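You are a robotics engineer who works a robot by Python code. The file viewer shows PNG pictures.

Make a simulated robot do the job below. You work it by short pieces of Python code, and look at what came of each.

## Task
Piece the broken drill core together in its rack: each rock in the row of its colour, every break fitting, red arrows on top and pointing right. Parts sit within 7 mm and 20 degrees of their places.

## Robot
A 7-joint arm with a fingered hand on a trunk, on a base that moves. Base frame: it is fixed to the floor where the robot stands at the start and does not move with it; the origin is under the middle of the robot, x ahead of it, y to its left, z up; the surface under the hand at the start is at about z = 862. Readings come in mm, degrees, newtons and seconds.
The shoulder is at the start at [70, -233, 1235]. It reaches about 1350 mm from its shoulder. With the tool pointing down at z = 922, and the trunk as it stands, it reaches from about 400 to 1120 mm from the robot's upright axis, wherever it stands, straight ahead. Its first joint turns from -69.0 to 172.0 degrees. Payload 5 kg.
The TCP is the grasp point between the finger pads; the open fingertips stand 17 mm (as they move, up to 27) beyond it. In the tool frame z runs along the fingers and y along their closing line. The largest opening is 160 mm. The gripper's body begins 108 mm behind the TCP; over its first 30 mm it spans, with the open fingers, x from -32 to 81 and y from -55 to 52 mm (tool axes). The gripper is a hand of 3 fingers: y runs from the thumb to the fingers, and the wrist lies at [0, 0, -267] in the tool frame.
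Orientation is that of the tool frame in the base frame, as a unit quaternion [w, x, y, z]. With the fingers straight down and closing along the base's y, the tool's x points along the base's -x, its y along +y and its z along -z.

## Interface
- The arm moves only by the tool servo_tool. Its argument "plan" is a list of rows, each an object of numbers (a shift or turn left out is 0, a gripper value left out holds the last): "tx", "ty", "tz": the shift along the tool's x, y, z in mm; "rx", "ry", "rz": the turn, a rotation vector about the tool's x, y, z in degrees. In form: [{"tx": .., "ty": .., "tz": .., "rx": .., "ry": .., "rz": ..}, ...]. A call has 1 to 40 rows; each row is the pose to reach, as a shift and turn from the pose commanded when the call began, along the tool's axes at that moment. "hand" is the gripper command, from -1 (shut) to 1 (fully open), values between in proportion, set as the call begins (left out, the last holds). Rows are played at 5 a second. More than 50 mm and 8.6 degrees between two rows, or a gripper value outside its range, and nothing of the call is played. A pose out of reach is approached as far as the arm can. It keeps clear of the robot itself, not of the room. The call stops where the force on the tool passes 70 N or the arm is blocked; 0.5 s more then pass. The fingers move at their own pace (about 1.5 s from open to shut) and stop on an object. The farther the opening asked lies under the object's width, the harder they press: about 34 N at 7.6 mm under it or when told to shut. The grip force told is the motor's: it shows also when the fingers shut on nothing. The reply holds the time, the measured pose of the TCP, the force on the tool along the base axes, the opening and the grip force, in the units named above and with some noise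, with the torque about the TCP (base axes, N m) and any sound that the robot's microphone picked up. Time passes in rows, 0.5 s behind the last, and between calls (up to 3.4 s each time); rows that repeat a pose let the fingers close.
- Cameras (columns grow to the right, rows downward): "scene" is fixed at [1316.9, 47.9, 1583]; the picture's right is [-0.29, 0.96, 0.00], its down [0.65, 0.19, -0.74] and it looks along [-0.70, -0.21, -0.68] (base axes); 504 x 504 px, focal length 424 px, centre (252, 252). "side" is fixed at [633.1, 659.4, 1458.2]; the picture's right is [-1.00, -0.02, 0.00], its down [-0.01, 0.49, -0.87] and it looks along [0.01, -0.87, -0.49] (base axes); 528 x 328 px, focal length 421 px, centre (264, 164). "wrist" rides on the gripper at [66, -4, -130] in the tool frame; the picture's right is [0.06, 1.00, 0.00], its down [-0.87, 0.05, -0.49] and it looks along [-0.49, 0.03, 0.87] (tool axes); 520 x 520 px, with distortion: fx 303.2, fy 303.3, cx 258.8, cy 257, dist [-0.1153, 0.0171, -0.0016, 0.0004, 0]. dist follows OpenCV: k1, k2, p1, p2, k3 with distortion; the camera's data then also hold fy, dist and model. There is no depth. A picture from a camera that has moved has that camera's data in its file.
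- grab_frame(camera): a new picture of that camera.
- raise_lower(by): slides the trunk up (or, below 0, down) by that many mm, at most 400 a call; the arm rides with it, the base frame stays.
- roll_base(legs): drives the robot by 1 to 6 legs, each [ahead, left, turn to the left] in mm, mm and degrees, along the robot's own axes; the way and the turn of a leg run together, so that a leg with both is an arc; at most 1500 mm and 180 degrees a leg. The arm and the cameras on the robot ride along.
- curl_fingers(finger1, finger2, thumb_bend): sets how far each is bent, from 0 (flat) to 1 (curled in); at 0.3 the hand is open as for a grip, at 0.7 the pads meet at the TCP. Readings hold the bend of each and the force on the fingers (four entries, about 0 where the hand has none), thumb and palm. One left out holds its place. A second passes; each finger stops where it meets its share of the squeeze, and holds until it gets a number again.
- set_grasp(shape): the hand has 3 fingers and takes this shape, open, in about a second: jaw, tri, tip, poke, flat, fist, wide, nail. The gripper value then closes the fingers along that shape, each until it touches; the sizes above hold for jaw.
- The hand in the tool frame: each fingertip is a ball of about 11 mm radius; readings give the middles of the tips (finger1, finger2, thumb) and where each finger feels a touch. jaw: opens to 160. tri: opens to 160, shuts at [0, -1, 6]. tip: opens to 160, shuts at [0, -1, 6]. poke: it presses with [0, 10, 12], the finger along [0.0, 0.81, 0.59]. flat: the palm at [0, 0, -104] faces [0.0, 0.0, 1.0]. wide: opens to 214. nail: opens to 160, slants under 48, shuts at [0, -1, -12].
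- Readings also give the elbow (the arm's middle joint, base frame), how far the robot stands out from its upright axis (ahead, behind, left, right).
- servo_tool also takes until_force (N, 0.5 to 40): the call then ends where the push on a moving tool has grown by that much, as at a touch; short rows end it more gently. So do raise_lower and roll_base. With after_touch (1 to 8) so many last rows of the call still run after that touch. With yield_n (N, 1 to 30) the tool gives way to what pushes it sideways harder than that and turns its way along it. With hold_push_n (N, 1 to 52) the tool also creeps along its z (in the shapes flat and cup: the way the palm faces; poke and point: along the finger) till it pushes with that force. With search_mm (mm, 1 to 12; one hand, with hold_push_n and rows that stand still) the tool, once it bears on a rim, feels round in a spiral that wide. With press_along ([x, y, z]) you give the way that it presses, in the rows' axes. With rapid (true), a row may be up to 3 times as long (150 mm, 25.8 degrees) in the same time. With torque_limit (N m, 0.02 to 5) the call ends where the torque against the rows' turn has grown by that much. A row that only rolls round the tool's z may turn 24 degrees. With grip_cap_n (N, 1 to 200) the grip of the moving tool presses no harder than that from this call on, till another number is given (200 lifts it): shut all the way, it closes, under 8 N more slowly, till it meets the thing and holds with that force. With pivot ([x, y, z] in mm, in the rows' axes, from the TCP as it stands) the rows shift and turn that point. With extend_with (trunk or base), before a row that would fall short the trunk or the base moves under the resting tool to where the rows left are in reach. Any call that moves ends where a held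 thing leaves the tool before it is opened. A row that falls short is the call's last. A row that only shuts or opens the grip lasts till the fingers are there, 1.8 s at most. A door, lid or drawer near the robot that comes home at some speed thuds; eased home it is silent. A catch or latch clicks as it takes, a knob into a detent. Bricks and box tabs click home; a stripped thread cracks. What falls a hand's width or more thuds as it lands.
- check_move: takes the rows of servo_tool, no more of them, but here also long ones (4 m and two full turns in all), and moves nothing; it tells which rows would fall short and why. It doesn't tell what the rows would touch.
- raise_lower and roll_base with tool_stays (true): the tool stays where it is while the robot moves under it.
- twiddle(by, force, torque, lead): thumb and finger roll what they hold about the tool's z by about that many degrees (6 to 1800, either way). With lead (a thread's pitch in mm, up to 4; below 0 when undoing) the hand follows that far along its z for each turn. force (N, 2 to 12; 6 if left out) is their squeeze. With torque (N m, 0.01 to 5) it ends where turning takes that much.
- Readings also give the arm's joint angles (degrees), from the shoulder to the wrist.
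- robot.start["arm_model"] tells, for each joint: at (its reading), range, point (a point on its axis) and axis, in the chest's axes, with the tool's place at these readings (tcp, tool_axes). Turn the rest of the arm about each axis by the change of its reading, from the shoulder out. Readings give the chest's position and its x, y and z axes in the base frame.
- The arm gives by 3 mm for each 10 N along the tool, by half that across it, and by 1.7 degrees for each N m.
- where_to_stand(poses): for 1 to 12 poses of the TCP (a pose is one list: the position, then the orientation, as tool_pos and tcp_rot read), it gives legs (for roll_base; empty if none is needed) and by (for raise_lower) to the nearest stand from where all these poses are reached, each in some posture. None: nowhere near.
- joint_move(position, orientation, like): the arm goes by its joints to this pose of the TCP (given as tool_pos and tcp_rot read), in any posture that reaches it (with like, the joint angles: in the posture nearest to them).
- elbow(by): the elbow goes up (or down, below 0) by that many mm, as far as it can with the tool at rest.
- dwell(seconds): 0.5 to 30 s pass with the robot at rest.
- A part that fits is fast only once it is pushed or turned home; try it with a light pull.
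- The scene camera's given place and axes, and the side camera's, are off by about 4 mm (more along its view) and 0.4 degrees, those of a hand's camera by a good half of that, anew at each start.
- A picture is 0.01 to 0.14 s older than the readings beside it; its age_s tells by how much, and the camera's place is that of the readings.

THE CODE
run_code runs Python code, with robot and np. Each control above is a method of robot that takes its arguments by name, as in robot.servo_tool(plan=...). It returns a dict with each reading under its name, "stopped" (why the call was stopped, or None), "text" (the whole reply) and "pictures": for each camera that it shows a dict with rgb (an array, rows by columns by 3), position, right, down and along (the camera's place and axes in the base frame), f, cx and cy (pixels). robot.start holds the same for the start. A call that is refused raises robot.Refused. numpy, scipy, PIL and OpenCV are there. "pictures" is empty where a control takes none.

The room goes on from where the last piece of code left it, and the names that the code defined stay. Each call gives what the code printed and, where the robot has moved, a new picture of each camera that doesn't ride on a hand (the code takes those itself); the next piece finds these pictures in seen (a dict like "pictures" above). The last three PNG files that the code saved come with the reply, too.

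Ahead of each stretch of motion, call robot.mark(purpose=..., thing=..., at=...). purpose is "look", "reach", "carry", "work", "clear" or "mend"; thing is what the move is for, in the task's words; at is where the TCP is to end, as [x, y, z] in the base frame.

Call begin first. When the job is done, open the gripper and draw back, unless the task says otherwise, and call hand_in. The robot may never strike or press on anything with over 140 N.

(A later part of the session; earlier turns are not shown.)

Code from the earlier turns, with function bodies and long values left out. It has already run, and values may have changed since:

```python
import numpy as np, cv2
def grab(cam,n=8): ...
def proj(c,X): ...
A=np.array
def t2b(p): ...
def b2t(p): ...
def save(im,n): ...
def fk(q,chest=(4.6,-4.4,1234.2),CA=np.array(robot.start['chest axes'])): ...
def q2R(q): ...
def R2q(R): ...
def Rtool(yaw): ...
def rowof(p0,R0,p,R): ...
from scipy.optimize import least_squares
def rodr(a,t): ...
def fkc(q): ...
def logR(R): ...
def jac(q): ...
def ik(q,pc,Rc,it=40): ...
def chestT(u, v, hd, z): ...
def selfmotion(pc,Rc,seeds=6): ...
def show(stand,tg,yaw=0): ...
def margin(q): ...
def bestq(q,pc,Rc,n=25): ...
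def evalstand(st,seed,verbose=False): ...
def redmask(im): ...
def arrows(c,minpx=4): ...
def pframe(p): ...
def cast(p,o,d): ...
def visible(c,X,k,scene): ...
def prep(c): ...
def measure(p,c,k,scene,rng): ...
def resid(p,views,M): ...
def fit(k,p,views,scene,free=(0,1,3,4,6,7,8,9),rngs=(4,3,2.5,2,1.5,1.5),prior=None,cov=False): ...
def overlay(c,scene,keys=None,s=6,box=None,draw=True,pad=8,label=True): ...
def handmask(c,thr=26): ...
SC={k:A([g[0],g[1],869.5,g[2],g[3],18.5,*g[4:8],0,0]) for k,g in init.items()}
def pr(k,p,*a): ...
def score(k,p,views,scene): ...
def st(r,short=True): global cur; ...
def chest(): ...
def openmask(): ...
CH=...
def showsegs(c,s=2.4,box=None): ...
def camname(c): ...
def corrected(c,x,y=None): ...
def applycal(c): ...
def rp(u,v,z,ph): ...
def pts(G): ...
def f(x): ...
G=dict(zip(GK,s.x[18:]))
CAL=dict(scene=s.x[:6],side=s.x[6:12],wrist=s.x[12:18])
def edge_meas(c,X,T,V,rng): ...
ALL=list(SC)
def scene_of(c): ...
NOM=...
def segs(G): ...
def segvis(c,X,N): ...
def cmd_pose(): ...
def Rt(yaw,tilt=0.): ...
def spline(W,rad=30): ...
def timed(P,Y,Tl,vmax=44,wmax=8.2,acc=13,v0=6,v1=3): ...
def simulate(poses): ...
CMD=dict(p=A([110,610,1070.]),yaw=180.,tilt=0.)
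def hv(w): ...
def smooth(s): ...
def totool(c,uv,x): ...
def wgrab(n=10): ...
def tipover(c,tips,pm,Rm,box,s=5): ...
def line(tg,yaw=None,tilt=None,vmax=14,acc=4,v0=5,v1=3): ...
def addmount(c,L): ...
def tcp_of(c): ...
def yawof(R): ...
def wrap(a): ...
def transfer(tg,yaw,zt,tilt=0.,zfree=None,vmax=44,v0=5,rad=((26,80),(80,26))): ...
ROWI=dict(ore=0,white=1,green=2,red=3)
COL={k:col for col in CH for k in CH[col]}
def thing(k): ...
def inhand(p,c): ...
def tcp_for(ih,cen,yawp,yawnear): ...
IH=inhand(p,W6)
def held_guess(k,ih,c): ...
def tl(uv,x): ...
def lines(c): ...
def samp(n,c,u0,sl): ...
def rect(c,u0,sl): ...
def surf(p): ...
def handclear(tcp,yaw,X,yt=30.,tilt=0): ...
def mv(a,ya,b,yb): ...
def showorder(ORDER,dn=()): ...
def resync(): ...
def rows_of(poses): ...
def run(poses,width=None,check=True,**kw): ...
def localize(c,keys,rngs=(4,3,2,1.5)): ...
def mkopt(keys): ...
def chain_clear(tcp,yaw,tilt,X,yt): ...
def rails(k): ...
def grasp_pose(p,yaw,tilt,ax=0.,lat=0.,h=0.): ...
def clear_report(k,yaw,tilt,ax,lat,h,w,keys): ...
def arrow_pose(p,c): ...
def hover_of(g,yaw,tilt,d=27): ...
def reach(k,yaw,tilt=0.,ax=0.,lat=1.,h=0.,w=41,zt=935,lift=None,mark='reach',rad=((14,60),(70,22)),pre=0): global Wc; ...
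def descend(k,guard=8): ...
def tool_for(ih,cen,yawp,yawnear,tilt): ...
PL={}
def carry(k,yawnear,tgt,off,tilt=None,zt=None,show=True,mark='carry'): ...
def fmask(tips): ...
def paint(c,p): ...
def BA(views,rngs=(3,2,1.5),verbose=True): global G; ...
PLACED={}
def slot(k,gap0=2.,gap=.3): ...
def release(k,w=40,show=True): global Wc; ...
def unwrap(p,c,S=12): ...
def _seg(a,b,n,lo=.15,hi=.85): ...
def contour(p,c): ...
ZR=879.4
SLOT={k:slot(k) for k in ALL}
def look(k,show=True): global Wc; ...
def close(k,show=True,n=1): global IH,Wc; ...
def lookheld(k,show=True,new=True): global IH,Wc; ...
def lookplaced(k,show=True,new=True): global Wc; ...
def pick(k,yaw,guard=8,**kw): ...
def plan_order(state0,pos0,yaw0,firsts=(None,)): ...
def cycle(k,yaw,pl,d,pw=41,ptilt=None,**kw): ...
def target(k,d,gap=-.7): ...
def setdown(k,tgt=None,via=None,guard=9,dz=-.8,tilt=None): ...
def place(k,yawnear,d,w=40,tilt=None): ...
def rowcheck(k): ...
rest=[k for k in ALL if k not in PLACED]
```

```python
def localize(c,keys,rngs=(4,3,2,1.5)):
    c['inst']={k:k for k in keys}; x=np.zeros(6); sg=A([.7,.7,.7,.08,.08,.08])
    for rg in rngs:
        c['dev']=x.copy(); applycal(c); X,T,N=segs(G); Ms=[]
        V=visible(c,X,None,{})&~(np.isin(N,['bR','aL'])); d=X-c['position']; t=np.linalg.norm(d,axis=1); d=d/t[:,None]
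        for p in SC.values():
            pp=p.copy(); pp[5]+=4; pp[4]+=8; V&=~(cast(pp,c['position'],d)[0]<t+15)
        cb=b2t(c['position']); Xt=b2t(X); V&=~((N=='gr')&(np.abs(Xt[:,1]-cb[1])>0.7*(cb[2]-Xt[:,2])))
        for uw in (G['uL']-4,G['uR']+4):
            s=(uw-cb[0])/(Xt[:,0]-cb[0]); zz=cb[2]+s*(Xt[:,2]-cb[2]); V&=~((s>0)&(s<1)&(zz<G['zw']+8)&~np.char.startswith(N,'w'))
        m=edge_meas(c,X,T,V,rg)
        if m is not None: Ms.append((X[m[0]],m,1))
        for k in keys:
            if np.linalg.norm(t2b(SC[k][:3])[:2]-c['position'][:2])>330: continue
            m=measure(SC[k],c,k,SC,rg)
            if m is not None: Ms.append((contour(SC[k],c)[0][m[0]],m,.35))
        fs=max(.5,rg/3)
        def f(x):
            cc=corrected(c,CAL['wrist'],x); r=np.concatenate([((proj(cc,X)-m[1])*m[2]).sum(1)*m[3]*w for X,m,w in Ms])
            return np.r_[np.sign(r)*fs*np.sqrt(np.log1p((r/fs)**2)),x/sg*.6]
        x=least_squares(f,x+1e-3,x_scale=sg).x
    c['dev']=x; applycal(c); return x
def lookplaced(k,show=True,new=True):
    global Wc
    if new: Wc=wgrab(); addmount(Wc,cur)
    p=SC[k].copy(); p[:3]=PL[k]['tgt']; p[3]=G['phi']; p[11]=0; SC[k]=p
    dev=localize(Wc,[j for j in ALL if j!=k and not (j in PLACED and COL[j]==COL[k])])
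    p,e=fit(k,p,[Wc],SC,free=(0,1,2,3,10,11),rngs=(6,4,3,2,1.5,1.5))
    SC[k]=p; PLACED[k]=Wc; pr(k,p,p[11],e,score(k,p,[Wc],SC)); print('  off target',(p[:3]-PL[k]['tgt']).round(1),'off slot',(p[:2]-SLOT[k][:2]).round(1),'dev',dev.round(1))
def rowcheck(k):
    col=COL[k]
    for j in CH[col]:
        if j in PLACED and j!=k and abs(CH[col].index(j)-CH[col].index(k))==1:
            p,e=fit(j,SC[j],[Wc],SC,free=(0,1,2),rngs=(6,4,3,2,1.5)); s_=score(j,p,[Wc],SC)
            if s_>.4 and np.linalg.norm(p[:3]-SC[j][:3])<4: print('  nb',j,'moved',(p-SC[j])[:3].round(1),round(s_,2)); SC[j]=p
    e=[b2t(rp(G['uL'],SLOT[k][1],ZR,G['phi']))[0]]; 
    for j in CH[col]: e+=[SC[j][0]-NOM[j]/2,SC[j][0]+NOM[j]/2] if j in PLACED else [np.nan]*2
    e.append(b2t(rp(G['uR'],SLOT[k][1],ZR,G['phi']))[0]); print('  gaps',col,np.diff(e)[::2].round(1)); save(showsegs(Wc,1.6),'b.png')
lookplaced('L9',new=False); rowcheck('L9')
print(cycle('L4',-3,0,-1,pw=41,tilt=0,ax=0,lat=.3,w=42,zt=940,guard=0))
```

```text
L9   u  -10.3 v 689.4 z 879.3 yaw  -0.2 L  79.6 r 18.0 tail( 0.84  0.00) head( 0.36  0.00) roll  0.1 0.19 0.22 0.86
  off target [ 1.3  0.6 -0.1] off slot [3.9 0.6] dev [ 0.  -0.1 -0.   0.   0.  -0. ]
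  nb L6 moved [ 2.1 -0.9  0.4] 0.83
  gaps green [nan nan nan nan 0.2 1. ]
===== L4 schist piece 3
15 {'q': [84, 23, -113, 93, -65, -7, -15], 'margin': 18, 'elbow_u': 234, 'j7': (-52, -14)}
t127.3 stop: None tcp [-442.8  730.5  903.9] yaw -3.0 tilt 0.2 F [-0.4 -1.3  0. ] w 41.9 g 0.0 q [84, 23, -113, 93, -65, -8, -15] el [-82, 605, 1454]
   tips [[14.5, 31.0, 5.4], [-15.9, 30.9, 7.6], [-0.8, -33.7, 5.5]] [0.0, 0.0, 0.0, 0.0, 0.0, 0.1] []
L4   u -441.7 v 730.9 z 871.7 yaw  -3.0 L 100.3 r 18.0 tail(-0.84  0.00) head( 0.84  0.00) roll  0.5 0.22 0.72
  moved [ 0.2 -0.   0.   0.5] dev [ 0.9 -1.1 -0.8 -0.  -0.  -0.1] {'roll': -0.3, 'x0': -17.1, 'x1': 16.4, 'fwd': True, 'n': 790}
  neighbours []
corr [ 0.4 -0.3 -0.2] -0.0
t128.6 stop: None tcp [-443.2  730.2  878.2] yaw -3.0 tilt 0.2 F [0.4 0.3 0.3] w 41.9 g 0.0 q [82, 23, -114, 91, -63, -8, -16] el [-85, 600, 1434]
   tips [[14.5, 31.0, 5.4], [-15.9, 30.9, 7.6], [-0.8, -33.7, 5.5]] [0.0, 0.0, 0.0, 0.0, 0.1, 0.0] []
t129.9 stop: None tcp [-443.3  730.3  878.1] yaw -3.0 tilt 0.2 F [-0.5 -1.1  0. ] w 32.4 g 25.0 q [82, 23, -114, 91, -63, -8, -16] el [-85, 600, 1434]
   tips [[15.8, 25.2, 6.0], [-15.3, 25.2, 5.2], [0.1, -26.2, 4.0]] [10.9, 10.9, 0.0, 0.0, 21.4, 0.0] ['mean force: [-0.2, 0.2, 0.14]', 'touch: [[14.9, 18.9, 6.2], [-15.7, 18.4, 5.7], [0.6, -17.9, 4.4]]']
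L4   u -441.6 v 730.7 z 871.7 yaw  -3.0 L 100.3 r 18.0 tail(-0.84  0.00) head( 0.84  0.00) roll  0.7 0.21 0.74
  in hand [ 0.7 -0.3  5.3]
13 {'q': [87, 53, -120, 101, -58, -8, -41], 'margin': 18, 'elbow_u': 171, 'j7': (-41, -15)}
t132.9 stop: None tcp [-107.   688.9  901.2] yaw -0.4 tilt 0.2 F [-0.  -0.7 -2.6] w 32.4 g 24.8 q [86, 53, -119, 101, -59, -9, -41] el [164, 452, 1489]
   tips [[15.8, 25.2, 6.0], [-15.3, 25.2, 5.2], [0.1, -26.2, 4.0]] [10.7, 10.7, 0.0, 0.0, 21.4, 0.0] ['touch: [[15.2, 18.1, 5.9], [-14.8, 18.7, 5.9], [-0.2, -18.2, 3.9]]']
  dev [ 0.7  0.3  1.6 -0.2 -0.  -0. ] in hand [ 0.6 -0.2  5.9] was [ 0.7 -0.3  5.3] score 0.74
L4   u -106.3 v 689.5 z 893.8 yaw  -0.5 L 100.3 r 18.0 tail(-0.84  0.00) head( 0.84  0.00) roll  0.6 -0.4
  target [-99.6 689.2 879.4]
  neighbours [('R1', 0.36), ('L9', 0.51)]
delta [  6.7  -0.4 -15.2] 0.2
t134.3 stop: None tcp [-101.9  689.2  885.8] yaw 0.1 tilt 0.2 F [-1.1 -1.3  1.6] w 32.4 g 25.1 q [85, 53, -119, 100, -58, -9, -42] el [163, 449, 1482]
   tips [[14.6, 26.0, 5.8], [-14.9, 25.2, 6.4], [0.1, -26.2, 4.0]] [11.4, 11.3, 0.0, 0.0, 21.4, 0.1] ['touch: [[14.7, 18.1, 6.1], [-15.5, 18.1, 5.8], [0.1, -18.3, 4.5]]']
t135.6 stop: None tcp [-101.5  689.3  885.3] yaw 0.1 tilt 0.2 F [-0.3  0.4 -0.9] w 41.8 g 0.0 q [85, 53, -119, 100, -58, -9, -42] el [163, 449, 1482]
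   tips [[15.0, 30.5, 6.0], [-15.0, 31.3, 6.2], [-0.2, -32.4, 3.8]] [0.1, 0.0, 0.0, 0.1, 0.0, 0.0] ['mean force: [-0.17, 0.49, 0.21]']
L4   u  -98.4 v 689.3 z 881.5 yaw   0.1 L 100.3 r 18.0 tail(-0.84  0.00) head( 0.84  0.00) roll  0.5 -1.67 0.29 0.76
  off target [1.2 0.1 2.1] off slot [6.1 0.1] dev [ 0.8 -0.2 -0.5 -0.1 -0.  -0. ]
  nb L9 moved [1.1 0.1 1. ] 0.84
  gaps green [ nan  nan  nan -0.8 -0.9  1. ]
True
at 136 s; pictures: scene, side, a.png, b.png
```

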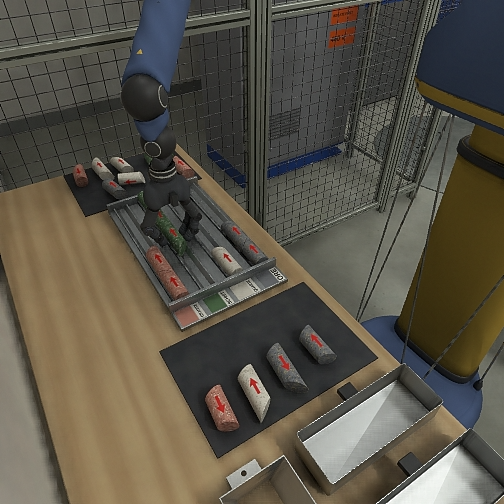

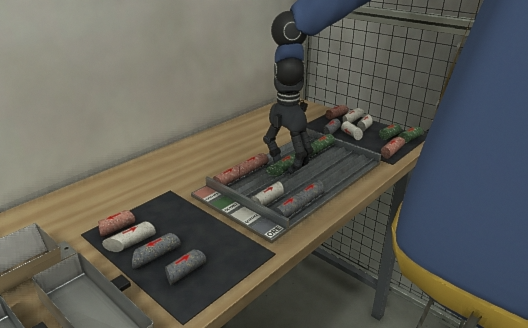

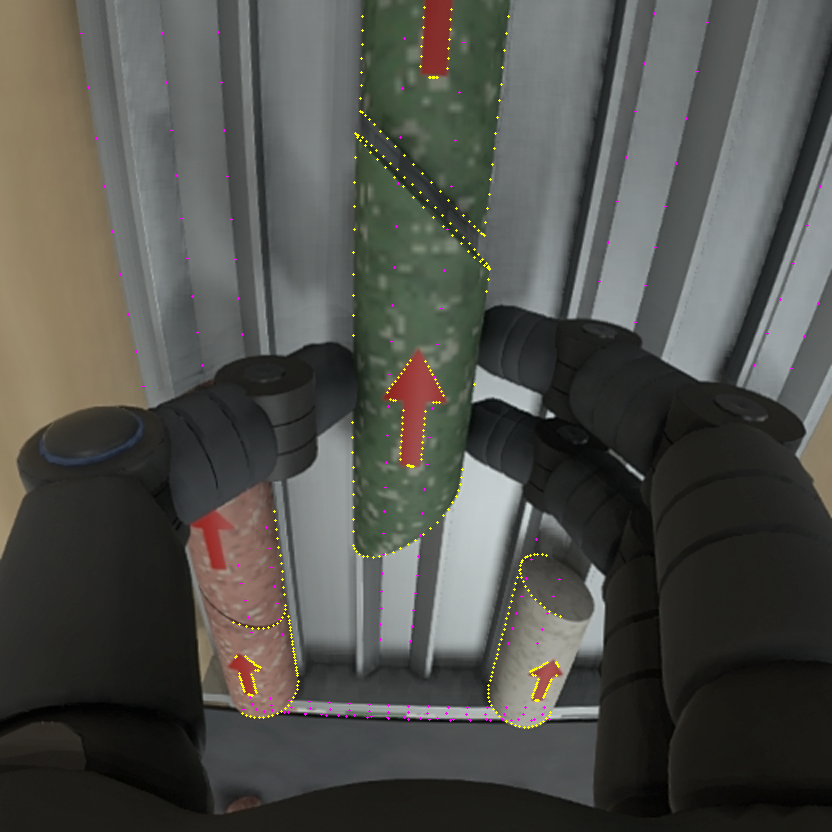

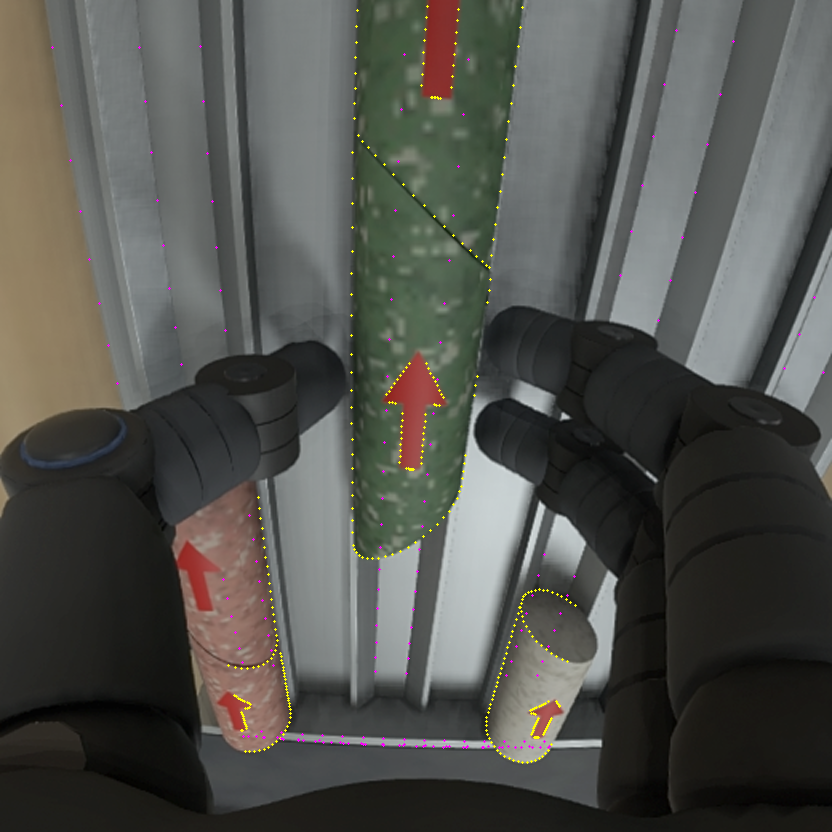

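```python
p=SC['L4'].copy(); p[11]=0; p,e=fit('L4',p,[Wc],SC,free=(0,1,2,3,10),rngs=(3,2,1.5,1.5)); pr('L4',p,e,score('L4',p,[Wc],SC)); SC['L4']=p
def fixedfit(keys,show=True):
    S=applycal(grab('scene',16)); D=applycal(grab('side',16))
    for k in keys:
        p=SC[k].copy(); p[2]=ZR; p[11]=0; p,e=fit(k,p,[S,D],SC,free=(0,),rngs=(2,1.5,1.5)); print(k,'u %.1f (model %.1f) score %.2f'%(p[0],SC[k][0],score(k,p,[S,D],SC)),end=' | ')
    print()
    if show: save(overlay(S,SC,list(PLACED),s=1300,label=False,draw=False),'a.png')
    return S,D
S5,D5=fixedfit(PLACED)
rest=[k for k in ALL if k not in PLACED]
for tilt in (6,9):
    for ax in (5,9): print(tilt,ax,clear_report('R10',-5.3,tilt,ax,1.5,0,39,rest))
p=SC['R10'].copy(); p[:3]=target('R10',-1)[0]; p[3]=0; print(p[:3])
for tilt in (4,6,9):
    for ax in (5,9): print(tilt,ax,np.round(handclear(grasp_pose(p,0,tilt,ax,0,0),0,surf(SC['L8']),30.5,tilt),1))
```

```text
L4   u -100.1 v 689.4 z 879.1 yaw   0.4 L 100.3 r 18.0 tail(-0.84  0.00) head( 0.84  0.00) roll  0.9 0.38 0.68
R7 u -262.7 (model -263.3) score 0.36 | L10 u -259.0 (model -259.6) score 0.40 | L2 u -179.7 (model -179.5) score 0.38 | L8 u -255.4 (model -255.5) score 0.47 | L6 u 73.4 (model 72.4) score 0.34 | R1 u -169.9 (model -170.3) score 0.42 | L9 u -8.3 (model -9.2) score 0.24 | L4 u -99.6 (model -100.1) score 0.47 | 
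6 5 own f3.7 t-0.4  nb f42.9 t-0.9  mat 4.2
6 9 own f3.7 t-0.4  nb f46.8 t-1.0  mat 4.2
9 5 own f3.8 t-0.3  nb f43.0 t-0.3  mat 2.5
9 9 own f3.8 t-0.3  nb f46.8 t-0.3  mat 2.5
[-186.8925502   689.54685487  879.4       ]
4 5 [ 0.9 73.9]
4 9 [ 4. 75.]
6 5 [-0.2 73.8]
6 9 [ 3.1 75. ]
9 5 [-1.6 73.7]
9 9 [ 2.1 74.8]
at 136 s; pictures: a.png
```

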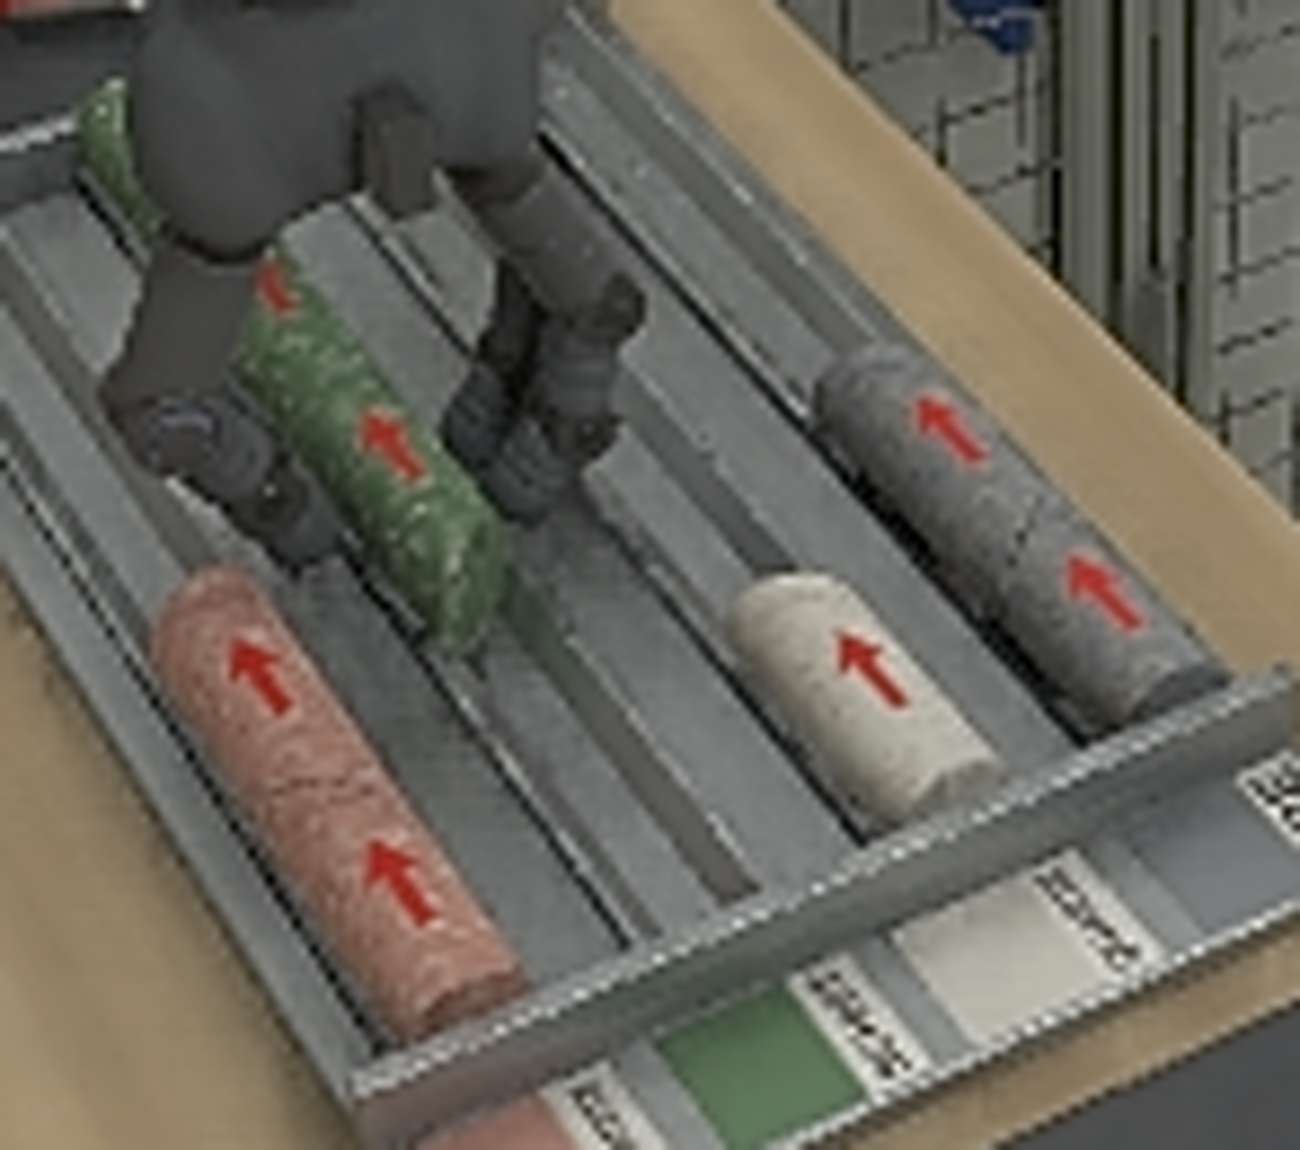

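```python
SC['L6'][0]=73.0; SC['L9'][0]=-9.5; SC['L4'][0]=-99.7; SC['L9'][2]=SC['L6'][2]=SC['L4'][2]=ZR
def target(k,d,gap=.3,push=0.):
    col=COL[k]; i=CH[col].index(k); s=slot(k); v0=G['vc']+(ROWI[col]-1.5)*70; nb=CH[col][i-d]
    s[0]=SC[nb][0]+d*((NOM[nb]+NOM[k])/2+gap-push); s[1]=b2t(rp(s[0],v0,ZR,G['phi']))[1]; return s,push
def place(k,yawnear,d,w=40,tilt=None,push=0.):
    tgt,free=target(k,d,push=push)
    if not carry(k,yawnear,tgt,[(5.+free)*d,0,14],tilt=tilt): print('NOT AS EXPECTED'); return False
    PL[k]['free']=free; r=setdown(k)
    if r['stopped'] or r['ft_force'][2]>6 or np.hypot(*r['ft_force'][:2])>7: print('SETDOWN RESISTED'); lookheld(k); return False
    release(k,w); rowcheck(k); return True
def cycle(k,yaw,pl,d,pw=41,ptilt=None,push=0.,**kw):
    print('=====',k,thing(k))
    return pick(k,yaw,**kw) and place(k,pl,d,w=pw,tilt=ptilt,push=push)
def lookplaced(k,show=True,new=True):
    global Wc
    if new: Wc=wgrab(); addmount(Wc,cur)
    p=SC[k].copy(); p[:3]=PL[k]['tgt']; p[3]=G['phi']; p[11]=0; SC[k]=p
    dev=localize(Wc,[j for j in ALL if j!=k and not (j in PLACED and COL[j]==COL[k])])
    p,e=fit(k,p,[Wc],SC,free=(0,1,2,3,10),rngs=(6,4,3,2,1.5,1.5))
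    SC[k]=p; PLACED[k]=Wc; pr(k,p,e,score(k,p,[Wc],SC)); print('  off target',(p[:3]-PL[k]['tgt']).round(1),'off slot',(p[:2]-SLOT[k][:2]).round(1),'dev',dev.round(1))
print(pick('R10',-5.3,tilt=8,ax=8,lat=1.5,w=39,zt=942,guard=8))
```

```text
16 {'q': [90, 92, -125, 91, -47, -2, -83], 'margin': 22, 'elbow_u': 317, 'j7': (-83, -41)}
t139.3 stop: None tcp [342.1 514.  906.5] yaw -5.4 tilt 7.7 F [0.1 0.1 0.3] w 38.6 g 0.0 q [87, 92, -121, 92, -49, -3, -83] el [313, 108, 1504]
   tips [[15.1, 29.2, 6.2], [-14.8, 29.0, 7.0], [0.2, -30.7, 5.4]] [0.0, 0.0, 0.1, 0.1, 0.0, 0.0] []
R10  u  334.5 v 522.1 z 871.7 yaw  -5.2 L  75.1 r 18.0 tail(-0.36  0.00) head(-0.84  0.00) roll  0.1 0.25 0.67
  moved [-0.1 -0.1  0.1  0.1] dev [ 0.4 -0.6 -0.  -0.1 -0.  -0.1] {'roll': -0.2, 'x0': -17.1, 'x1': 16.3, 'fwd': True, 'n': 732}
  neighbours [('R8', 0.4)]
corr [-0.3  0.7 -1.6] 0.2
t141.0 stop: None tcp [341.5 520.2 875.8] yaw -5.4 tilt 7.7 F [ 0.4 -2.9  2.3] w 38.6 g 0.1 q [84, 89, -122, 90, -44, -2, -82] el [311, 133, 1500]
   tips [[15.1, 29.2, 6.2], [-14.8, 29.0, 7.0], [0.2, -30.7, 5.4]] [0.0, 0.9, 0.1, 0.0, 1.2, 0.0] ['touch: [-, [-17.2, 28.4, 18.2], [0.5, -42.4, 6.9]]']
t142.1 stop: None tcp [342.3 522.5 875.1] yaw -5.4 tilt 7.7 F [-0.2  0.2 -1.1] w 32.1 g 24.8 q [84, 89, -122, 90, -45, -2, -82] el [311, 135, 1499]
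   tips [[14.6, 26.5, 5.8], [-14.6, 25.9, 5.3], [0.2, -26.3, 4.2]] [11.0, 11.3, 0.0, 0.0, 21.0, 0.0] ['mean force: [-0.33, 0.41, 0.87]', 'touch: [[15.4, 17.9, 5.4], [-15.6, 19.1, 6.2], [0.1, -16.8, 3.2]]']
R10  u  334.4 v 522.3 z 871.6 yaw  -4.9 L  75.1 r 18.0 tail(-0.36  0.00) head(-0.84  0.00) roll  0.8 0.27 0.64
  in hand [-8.   0.2  4. ]
True
at 142 s; pictures: scene, side, a.png, b.png
```

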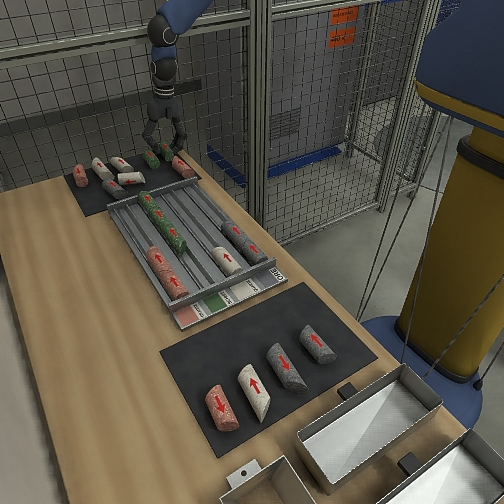

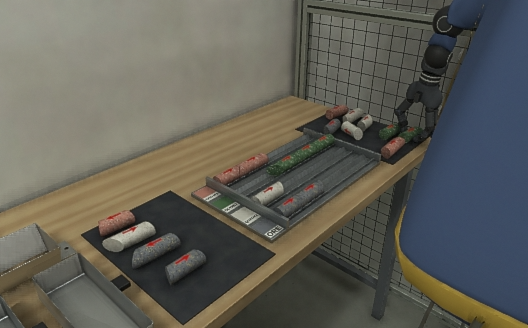

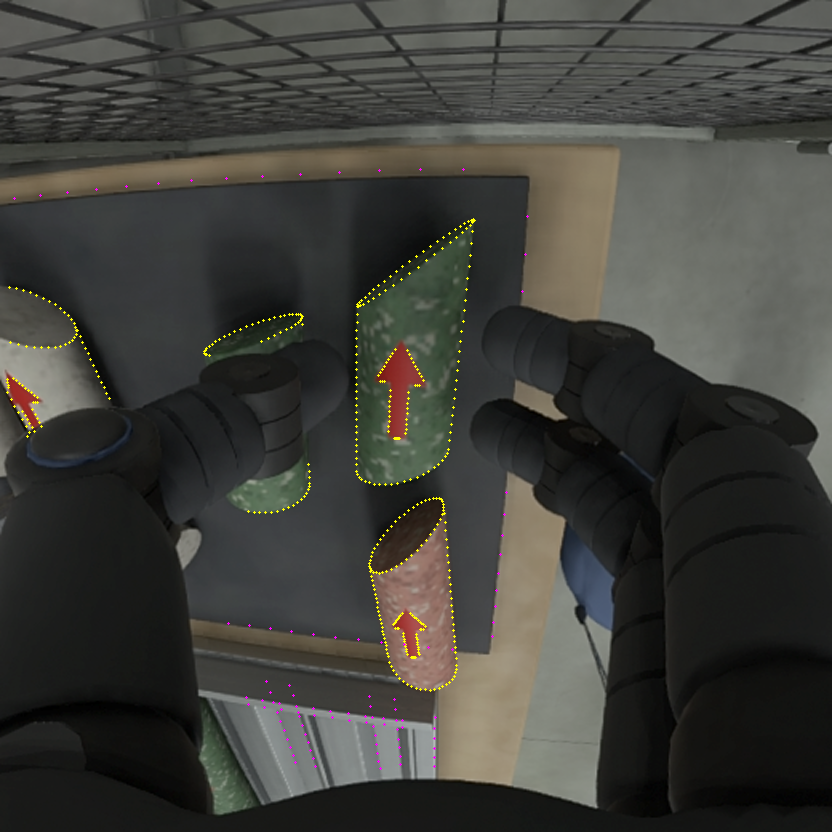

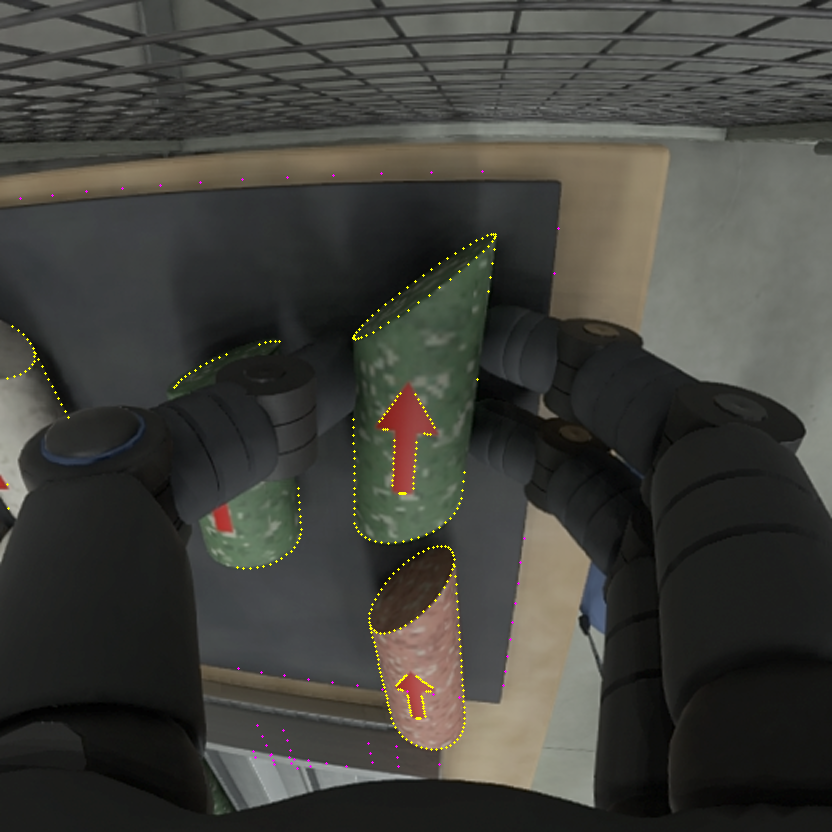

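```python
print(place('R10',0,-1,w=41,tilt=4.5))
```

```text
18 {'q': [83, 49, -115, 106, -60, -16, -33], 'margin': 22, 'elbow_u': 320, 'j7': (-83, -32)}
t146.1 stop: None tcp [-184.7  689.3  897.1] yaw -0.6 tilt 4.5 F [ 0.4  0.  -1.6] w 31.6 g 25.5 q [83, 50, -114, 106, -60, -16, -34] el [141, 473, 1458]
   tips [[14.6, 26.5, 5.8], [-14.6, 25.9, 5.3], [0.2, -26.3, 4.2]] [11.3, 11.2, 0.0, 0.1, 22.0, 0.1] ['touch: [[15.0, 17.8, 5.6], [-15.1, 17.9, 5.6], [-0.2, -17.8, 3.3]]']
  dev [ 0.4 -1.3 -0.1  0.   0.   0. ] in hand [-8.2 -0.1  4.4] was [-8.   0.2  4. ] score 0.78
R10  u -192.6 v 689.8 z 893.4 yaw  -0.2 L  75.1 r 18.0 tail(-0.36  0.00) head(-0.84  0.00) roll -2.3 -0.21
  target [-187.5  689.5  879.4]
  neighbours [('L10', 0.52), ('L8', 0.3), ('R1', 0.53), ('L4', 0.56)]
delta [  5.1  -0.3 -14.8] -0.0
t147.5 stop: None tcp [-180.8  687.3  884.6] yaw -0.7 tilt 4.4 F [-0.3 -1.8  1.1] w 31.6 g 24.8 q [82, 50, -115, 104, -58, -16, -35] el [140, 472, 1457]
   tips [[14.6, 26.5, 5.8], [-14.6, 25.9, 5.3], [0.2, -26.3, 4.2]] [13.0, 12.9, 0.1, 0.0, 21.6, 0.0] ['touch: [[15.5, 18.0, 6.1], [-14.9, 18.4, 5.1], [0.2, -18.3, 3.2]]']
t150.1 stop: None tcp [-180.2  687.4  884.8] yaw -0.6 tilt 4.6 F [1.6 1.  1.8] w 38.2 g 0.0 q [82, 50, -115, 105, -58, -16, -35] el [143, 473, 1456]
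   tips [[14.7, 30.9, 5.7], [-14.7, 30.1, 6.1], [-0.2, -30.4, 5.0]] [0.0, 2.2, 0.0, 0.0, 0.1, 0.0] ['mean force: [-0.18, -0.23, 0.2]', 'touch: [-, [-24.2, 54.1, -9.2], -]']
R10  u -188.5 v 688.9 z 879.1 yaw  -0.1 L  75.1 r 18.0 tail(-0.36  0.00) head(-0.84  0.00) roll  0.0 0.32 0.81
  off target [-1.  -0.7 -0.3] off slot [ 3.8 -0.7] dev [ 0.2  1.1  0.6 -0.  -0.  -0. ]
  nb L4 moved [-0.9  0.   0.8] 0.72
  gaps green [nan nan 0.4 1.1 0.  0.4]
True
at 150 s; pictures: scene, side, a.png, b.png
```

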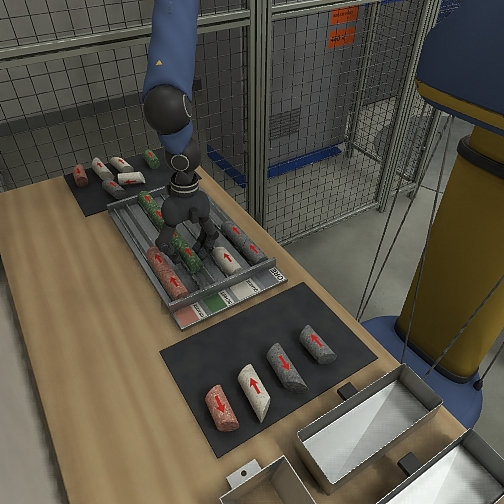

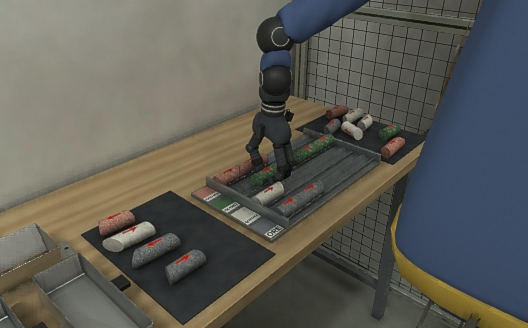

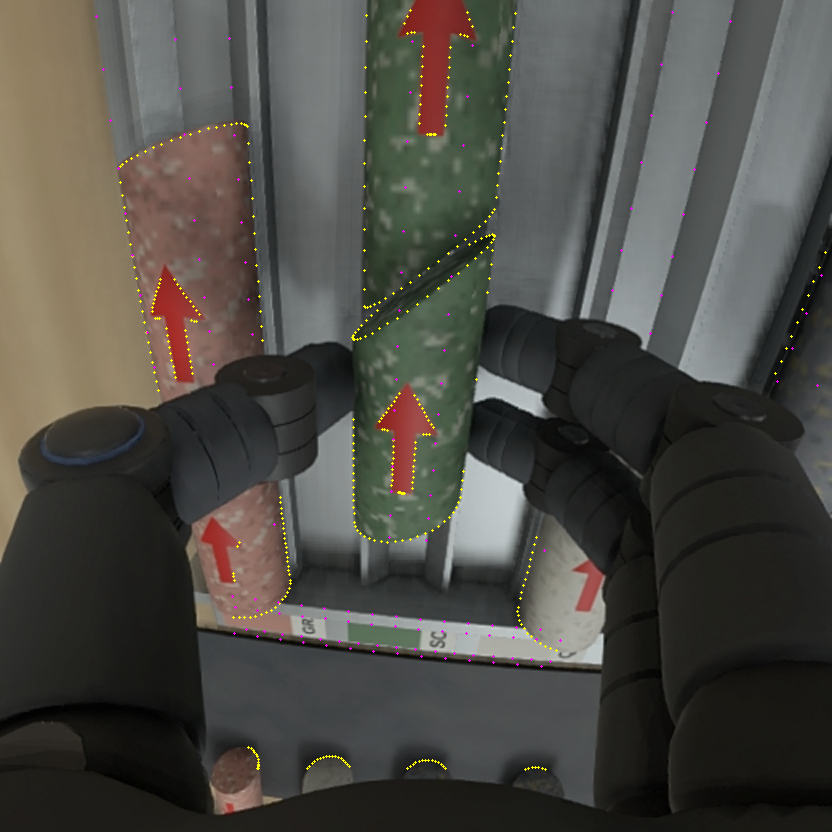

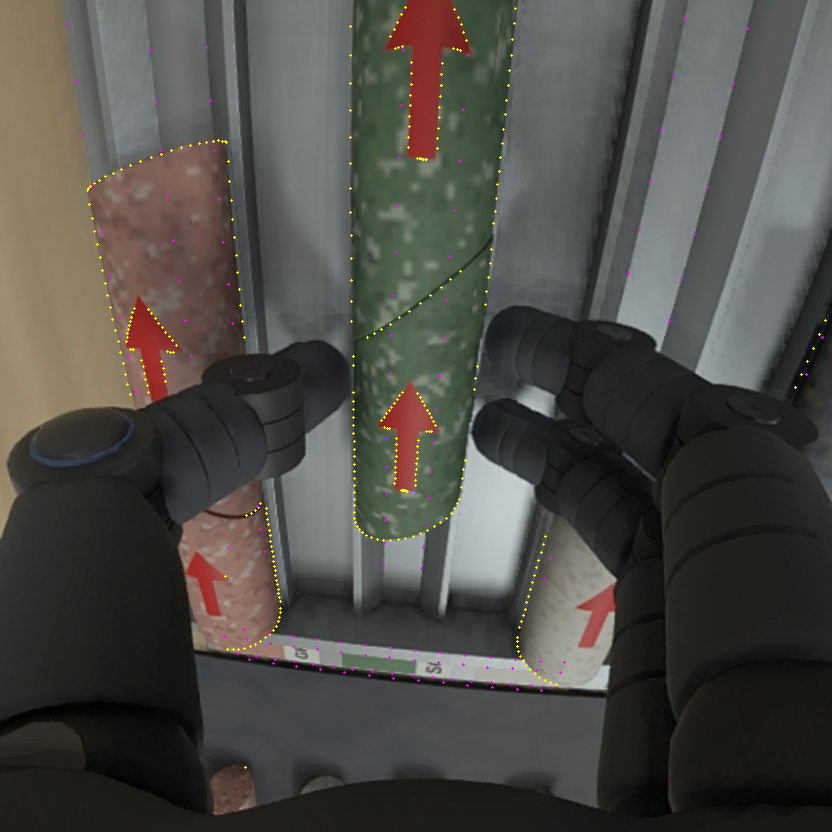

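```python
print(cycle('L7',-.3,0,1,pw=41,tilt=0,ax=0,lat=.3,w=42,zt=940,guard=0))
```

```text
===== L7 ore piece 3
14 {'q': [79, 16, -110, 105, -71, -16, 1], 'margin': 12, 'elbow_u': 148, 'j7': (-34, 2)}
t153.4 stop: None tcp [-552.4  585.3  905.1] yaw -0.5 tilt 0.2 F [-0.2  0.4 -0.3] w 43.0 g 0.0 q [82, 15, -113, 105, -68, -14, 2] el [-166, 617, 1431]
   tips [[15.2, 32.8, 6.0], [-14.4, 31.2, 5.6], [0.4, -32.8, 5.0]] [0.1, 0.0, 0.1, 0.0, 0.0, 0.0] []
L7   u -550.3 v 585.7 z 871.7 yaw  -0.3 L  75.0 r 18.0 tail( 0.36  0.00) head(-0.36  0.00) roll  0.2 0.17 0.8
  moved [ 0.2  0.3 -0.   0.2] dev [-0.1  0.7  0.7  0.   0.   0. ] {'roll': -0.6, 'x0': -17.3, 'x1': 16.3, 'fwd': True, 'n': 831}
  neighbours [('L5', 0.7)]
corr [ 1. -0.  0.] 0.1
t154.7 stop: None tcp [-550.4  585.7  878.1] yaw -0.6 tilt 0.1 F [ 0.  -0.4 -0.3] w 43.0 g 0.1 q [80, 14, -114, 103, -66, -16, 1] el [-164, 615, 1413]
   tips [[15.2, 32.8, 6.0], [-14.4, 31.2, 5.6], [0.4, -32.8, 5.0]] [0.0, 0.0, 0.1, 0.1, 0.0, 0.1] []
t155.6 stop: None tcp [-550.4  585.6  878.4] yaw -0.6 tilt 0.1 F [-0.6  0.4  0.6] w 33.2 g 25.3 q [80, 15, -114, 103, -66, -16, 1] el [-164, 615, 1413]
   tips [[15.4, 25.0, 6.3], [-14.6, 25.4, 6.5], [0.2, -28.9, 4.2]] [3.8, 3.7, 0.0, 0.0, 7.6, 0.0] ['mean force: [-0.42, 0.49, -0.03]', 'touch: [[15.5, 16.9, 5.9], [-15.3, 17.3, 5.8], [0.1, -17.5, 3.5]]']
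L7   u -550.5 v 586.5 z 871.5 yaw  -0.2 L  75.0 r 18.0 tail( 0.36  0.00) head(-0.36  0.00) roll -0.3 0.17 0.77
  in hand [-0.7 -1.5  6. ]
16 {'q': [86, 64, -122, 117, -57, -18, -38], 'margin': 15, 'elbow_u': 230, 'j7': (-38, 3)}
t159.3 stop: None tcp [-90.4 548.1 898.9] yaw -0.6 tilt 0.1 F [-0.  -0.3 -1.5] w 32.0 g 25.2 q [87, 63, -123, 118, -58, -18, -37] el [224, 377, 1488]
   tips [[15.4, 25.0, 6.3], [-14.8, 25.6, 6.6], [0.5, -25.9, 4.5]] [10.5, 10.5, 0.0, 0.0, 21.0, 0.1] ['touch: [[15.4, 18.1, 6.4], [-14.7, 19.0, 6.5], [0.3, -18.3, 4.2]]']
  dev [-0.7 -0.1 -1.  -0.   0.1  0.1] in hand [-0.8 -0.4  5.6] was [-0.7 -1.5  6. ] score 0.79
L7   u  -90.9 v 548.9 z 893.2 yaw  -0.3 L  75.0 r 18.0 tail( 0.36  0.00) head(-0.36  0.00) roll  0.9 -0.34
  target [-96.7 549.2 879.4]
  neighbours [('L2', 0.8)]
delta [ -5.7   0.2 -14.6] 0.1
t160.9 stop: None tcp [-97.3 546.5 886.5] yaw -0.6 tilt 0.1 F [ 0.3  1.2 -1.8] w 32.0 g 25.1 q [85, 62, -123, 117, -57, -18, -37] el [217, 383, 1481]
   tips [[15.4, 25.0, 6.3], [-14.8, 25.6, 6.6], [0.5, -25.9, 4.5]] [10.3, 10.3, 0.1, 0.0, 21.9, 0.0] ['touch: [[15.4, 17.6, 6.6], [-14.7, 17.7, 5.7], [0.5, -17.6, 4.1]]']
t162.2 stop: None tcp [-97.3 546.3 884.8] yaw -0.5 tilt 0.0 F [ 0.2  0.1 -0.2] w 41.6 g 0.1 q [85, 62, -123, 117, -57, -18, -37] el [217, 386, 1480]
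   tips [[14.8, 30.2, 6.4], [-14.6, 30.5, 6.0], [0.2, -31.3, 3.4]] [0.1, 0.0, 0.1, 0.1, 0.0, 0.0] ['mean force: [0.07, -0.7, 0.42]']
L7   u  -97.8 v 548.5 z 879.4 yaw  -0.2 L  75.0 r 18.0 tail( 0.36  0.00) head(-0.36  0.00) roll  0.1 0.17 0.76
  off target [-1.2 -0.7 -0. ] off slot [-0.3 -0.7] dev [-0.2 -1.5 -0.2 -0.1  0.  -0. ]
  nb L2 moved [-0.6  0.1  0.2] 0.84
  gaps ore [ 1.9  0.6 -0.2  nan  nan  nan]
True
at 162 s; pictures: scene, side, a.png, b.png
```

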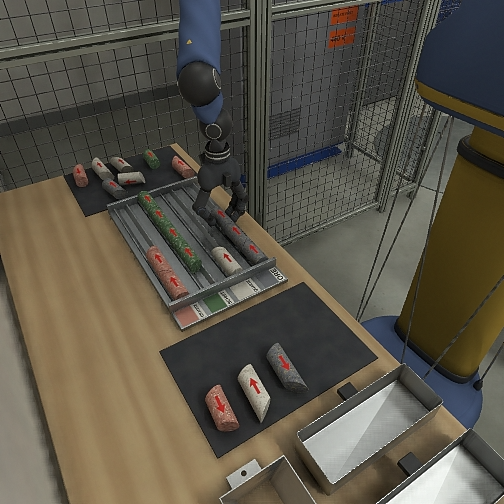

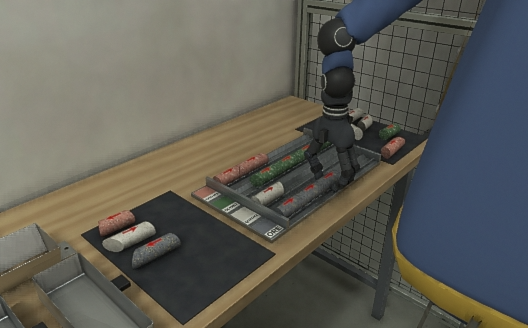

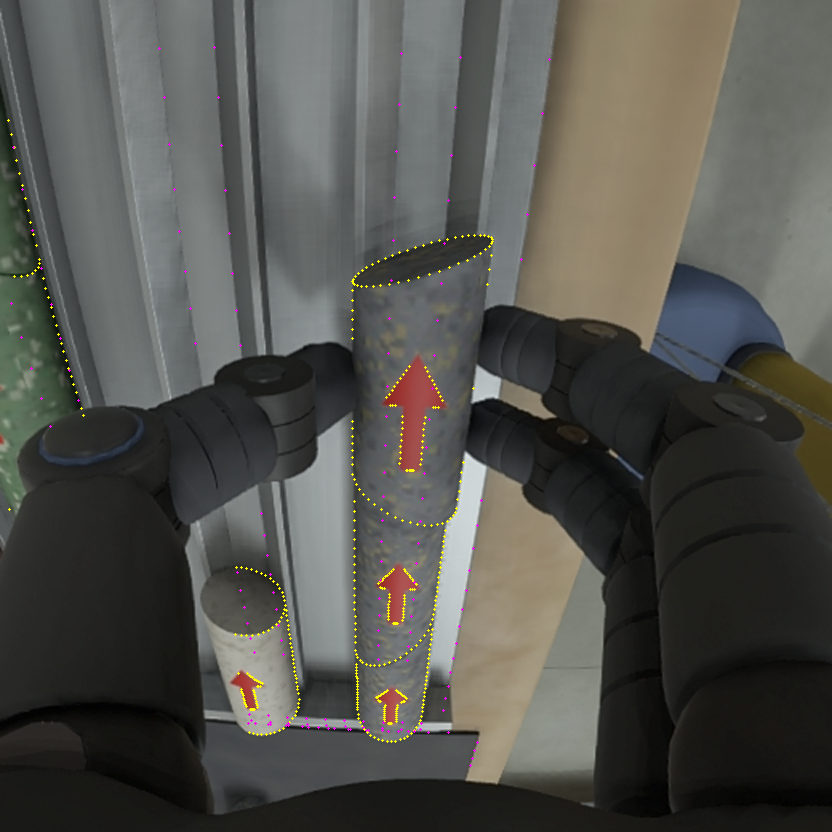

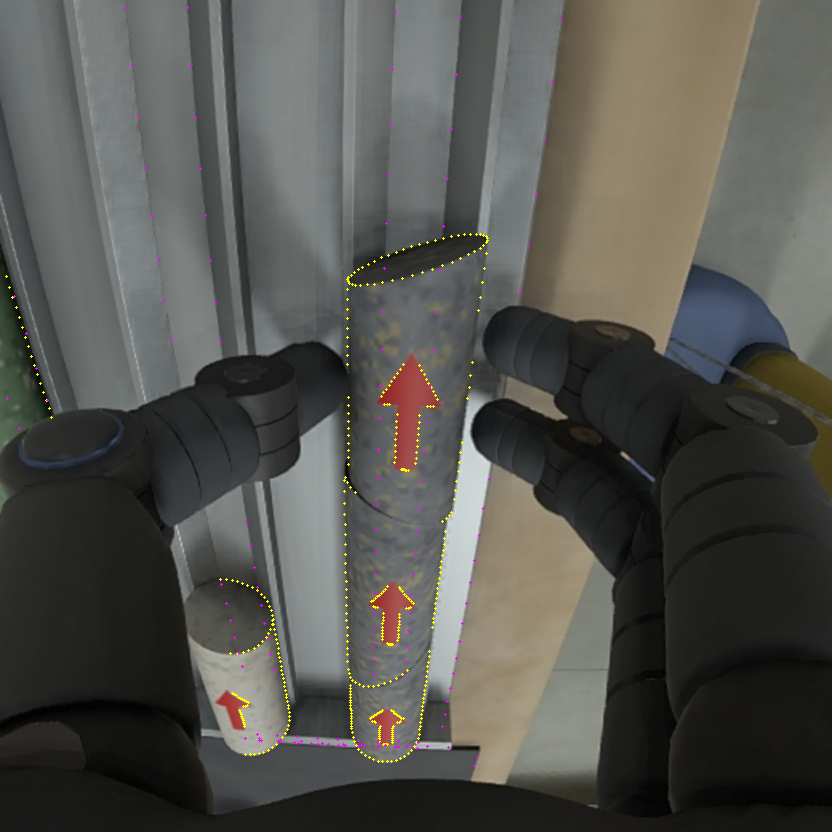

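```python
close.__defaults__=(True,2)
rest=[k for k in ALL if k not in PLACED]; print(clear_report('R6',8.2,0,-5,.8,0,40,rest))
print(cycle('R6',8.2,0,1,pw=40,ptilt=-3,tilt=0,ax=-5,lat=.8,w=40,zt=940,guard=8))
```

```text
own f3.5 t0.8  nb f19.3 t2.3  mat 7.5
===== R6 quartz piece 2
15 {'q': [89, 70, -126, 71, -55, 11, -91], 'margin': 21, 'elbow_u': 280, 'j7': (-91, -35)}
t166.2 stop: None tcp [315.  679.  903.8] yaw 8.4 tilt 0.2 F [-0.4 -0.6 -0.6] w 41.1 g 0.1 q [88, 70, -124, 71, -56, 10, -91] el [259, 315, 1504]
   tips [[14.8, 30.2, 6.4], [-14.6, 30.5, 6.0], [0.3, -31.0, 2.9]] [0.1, 0.0, 0.1, 0.0, 0.1, 0.0] []
R6   u  320.7 v 679.3 z 871.7 yaw   8.2 L  70.2 r 18.0 tail( 0.36  0.00) head( 0.84  0.00) roll  0.1 0.17 0.94
  moved [ 0.1  0.2 -0.   0.1] dev [-0.3 -0.8 -0.  -0.1 -0.   0.1] {'roll': -0.4, 'x0': -17.1, 'x1': 16.4, 'fwd': True, 'n': 817}
  neighbours [('R4', 0.89), ('R5', 0.77), ('R8', 0.11)]
NOT AS EXPECTED
False
at 166 s; pictures: scene, side, a.png
```

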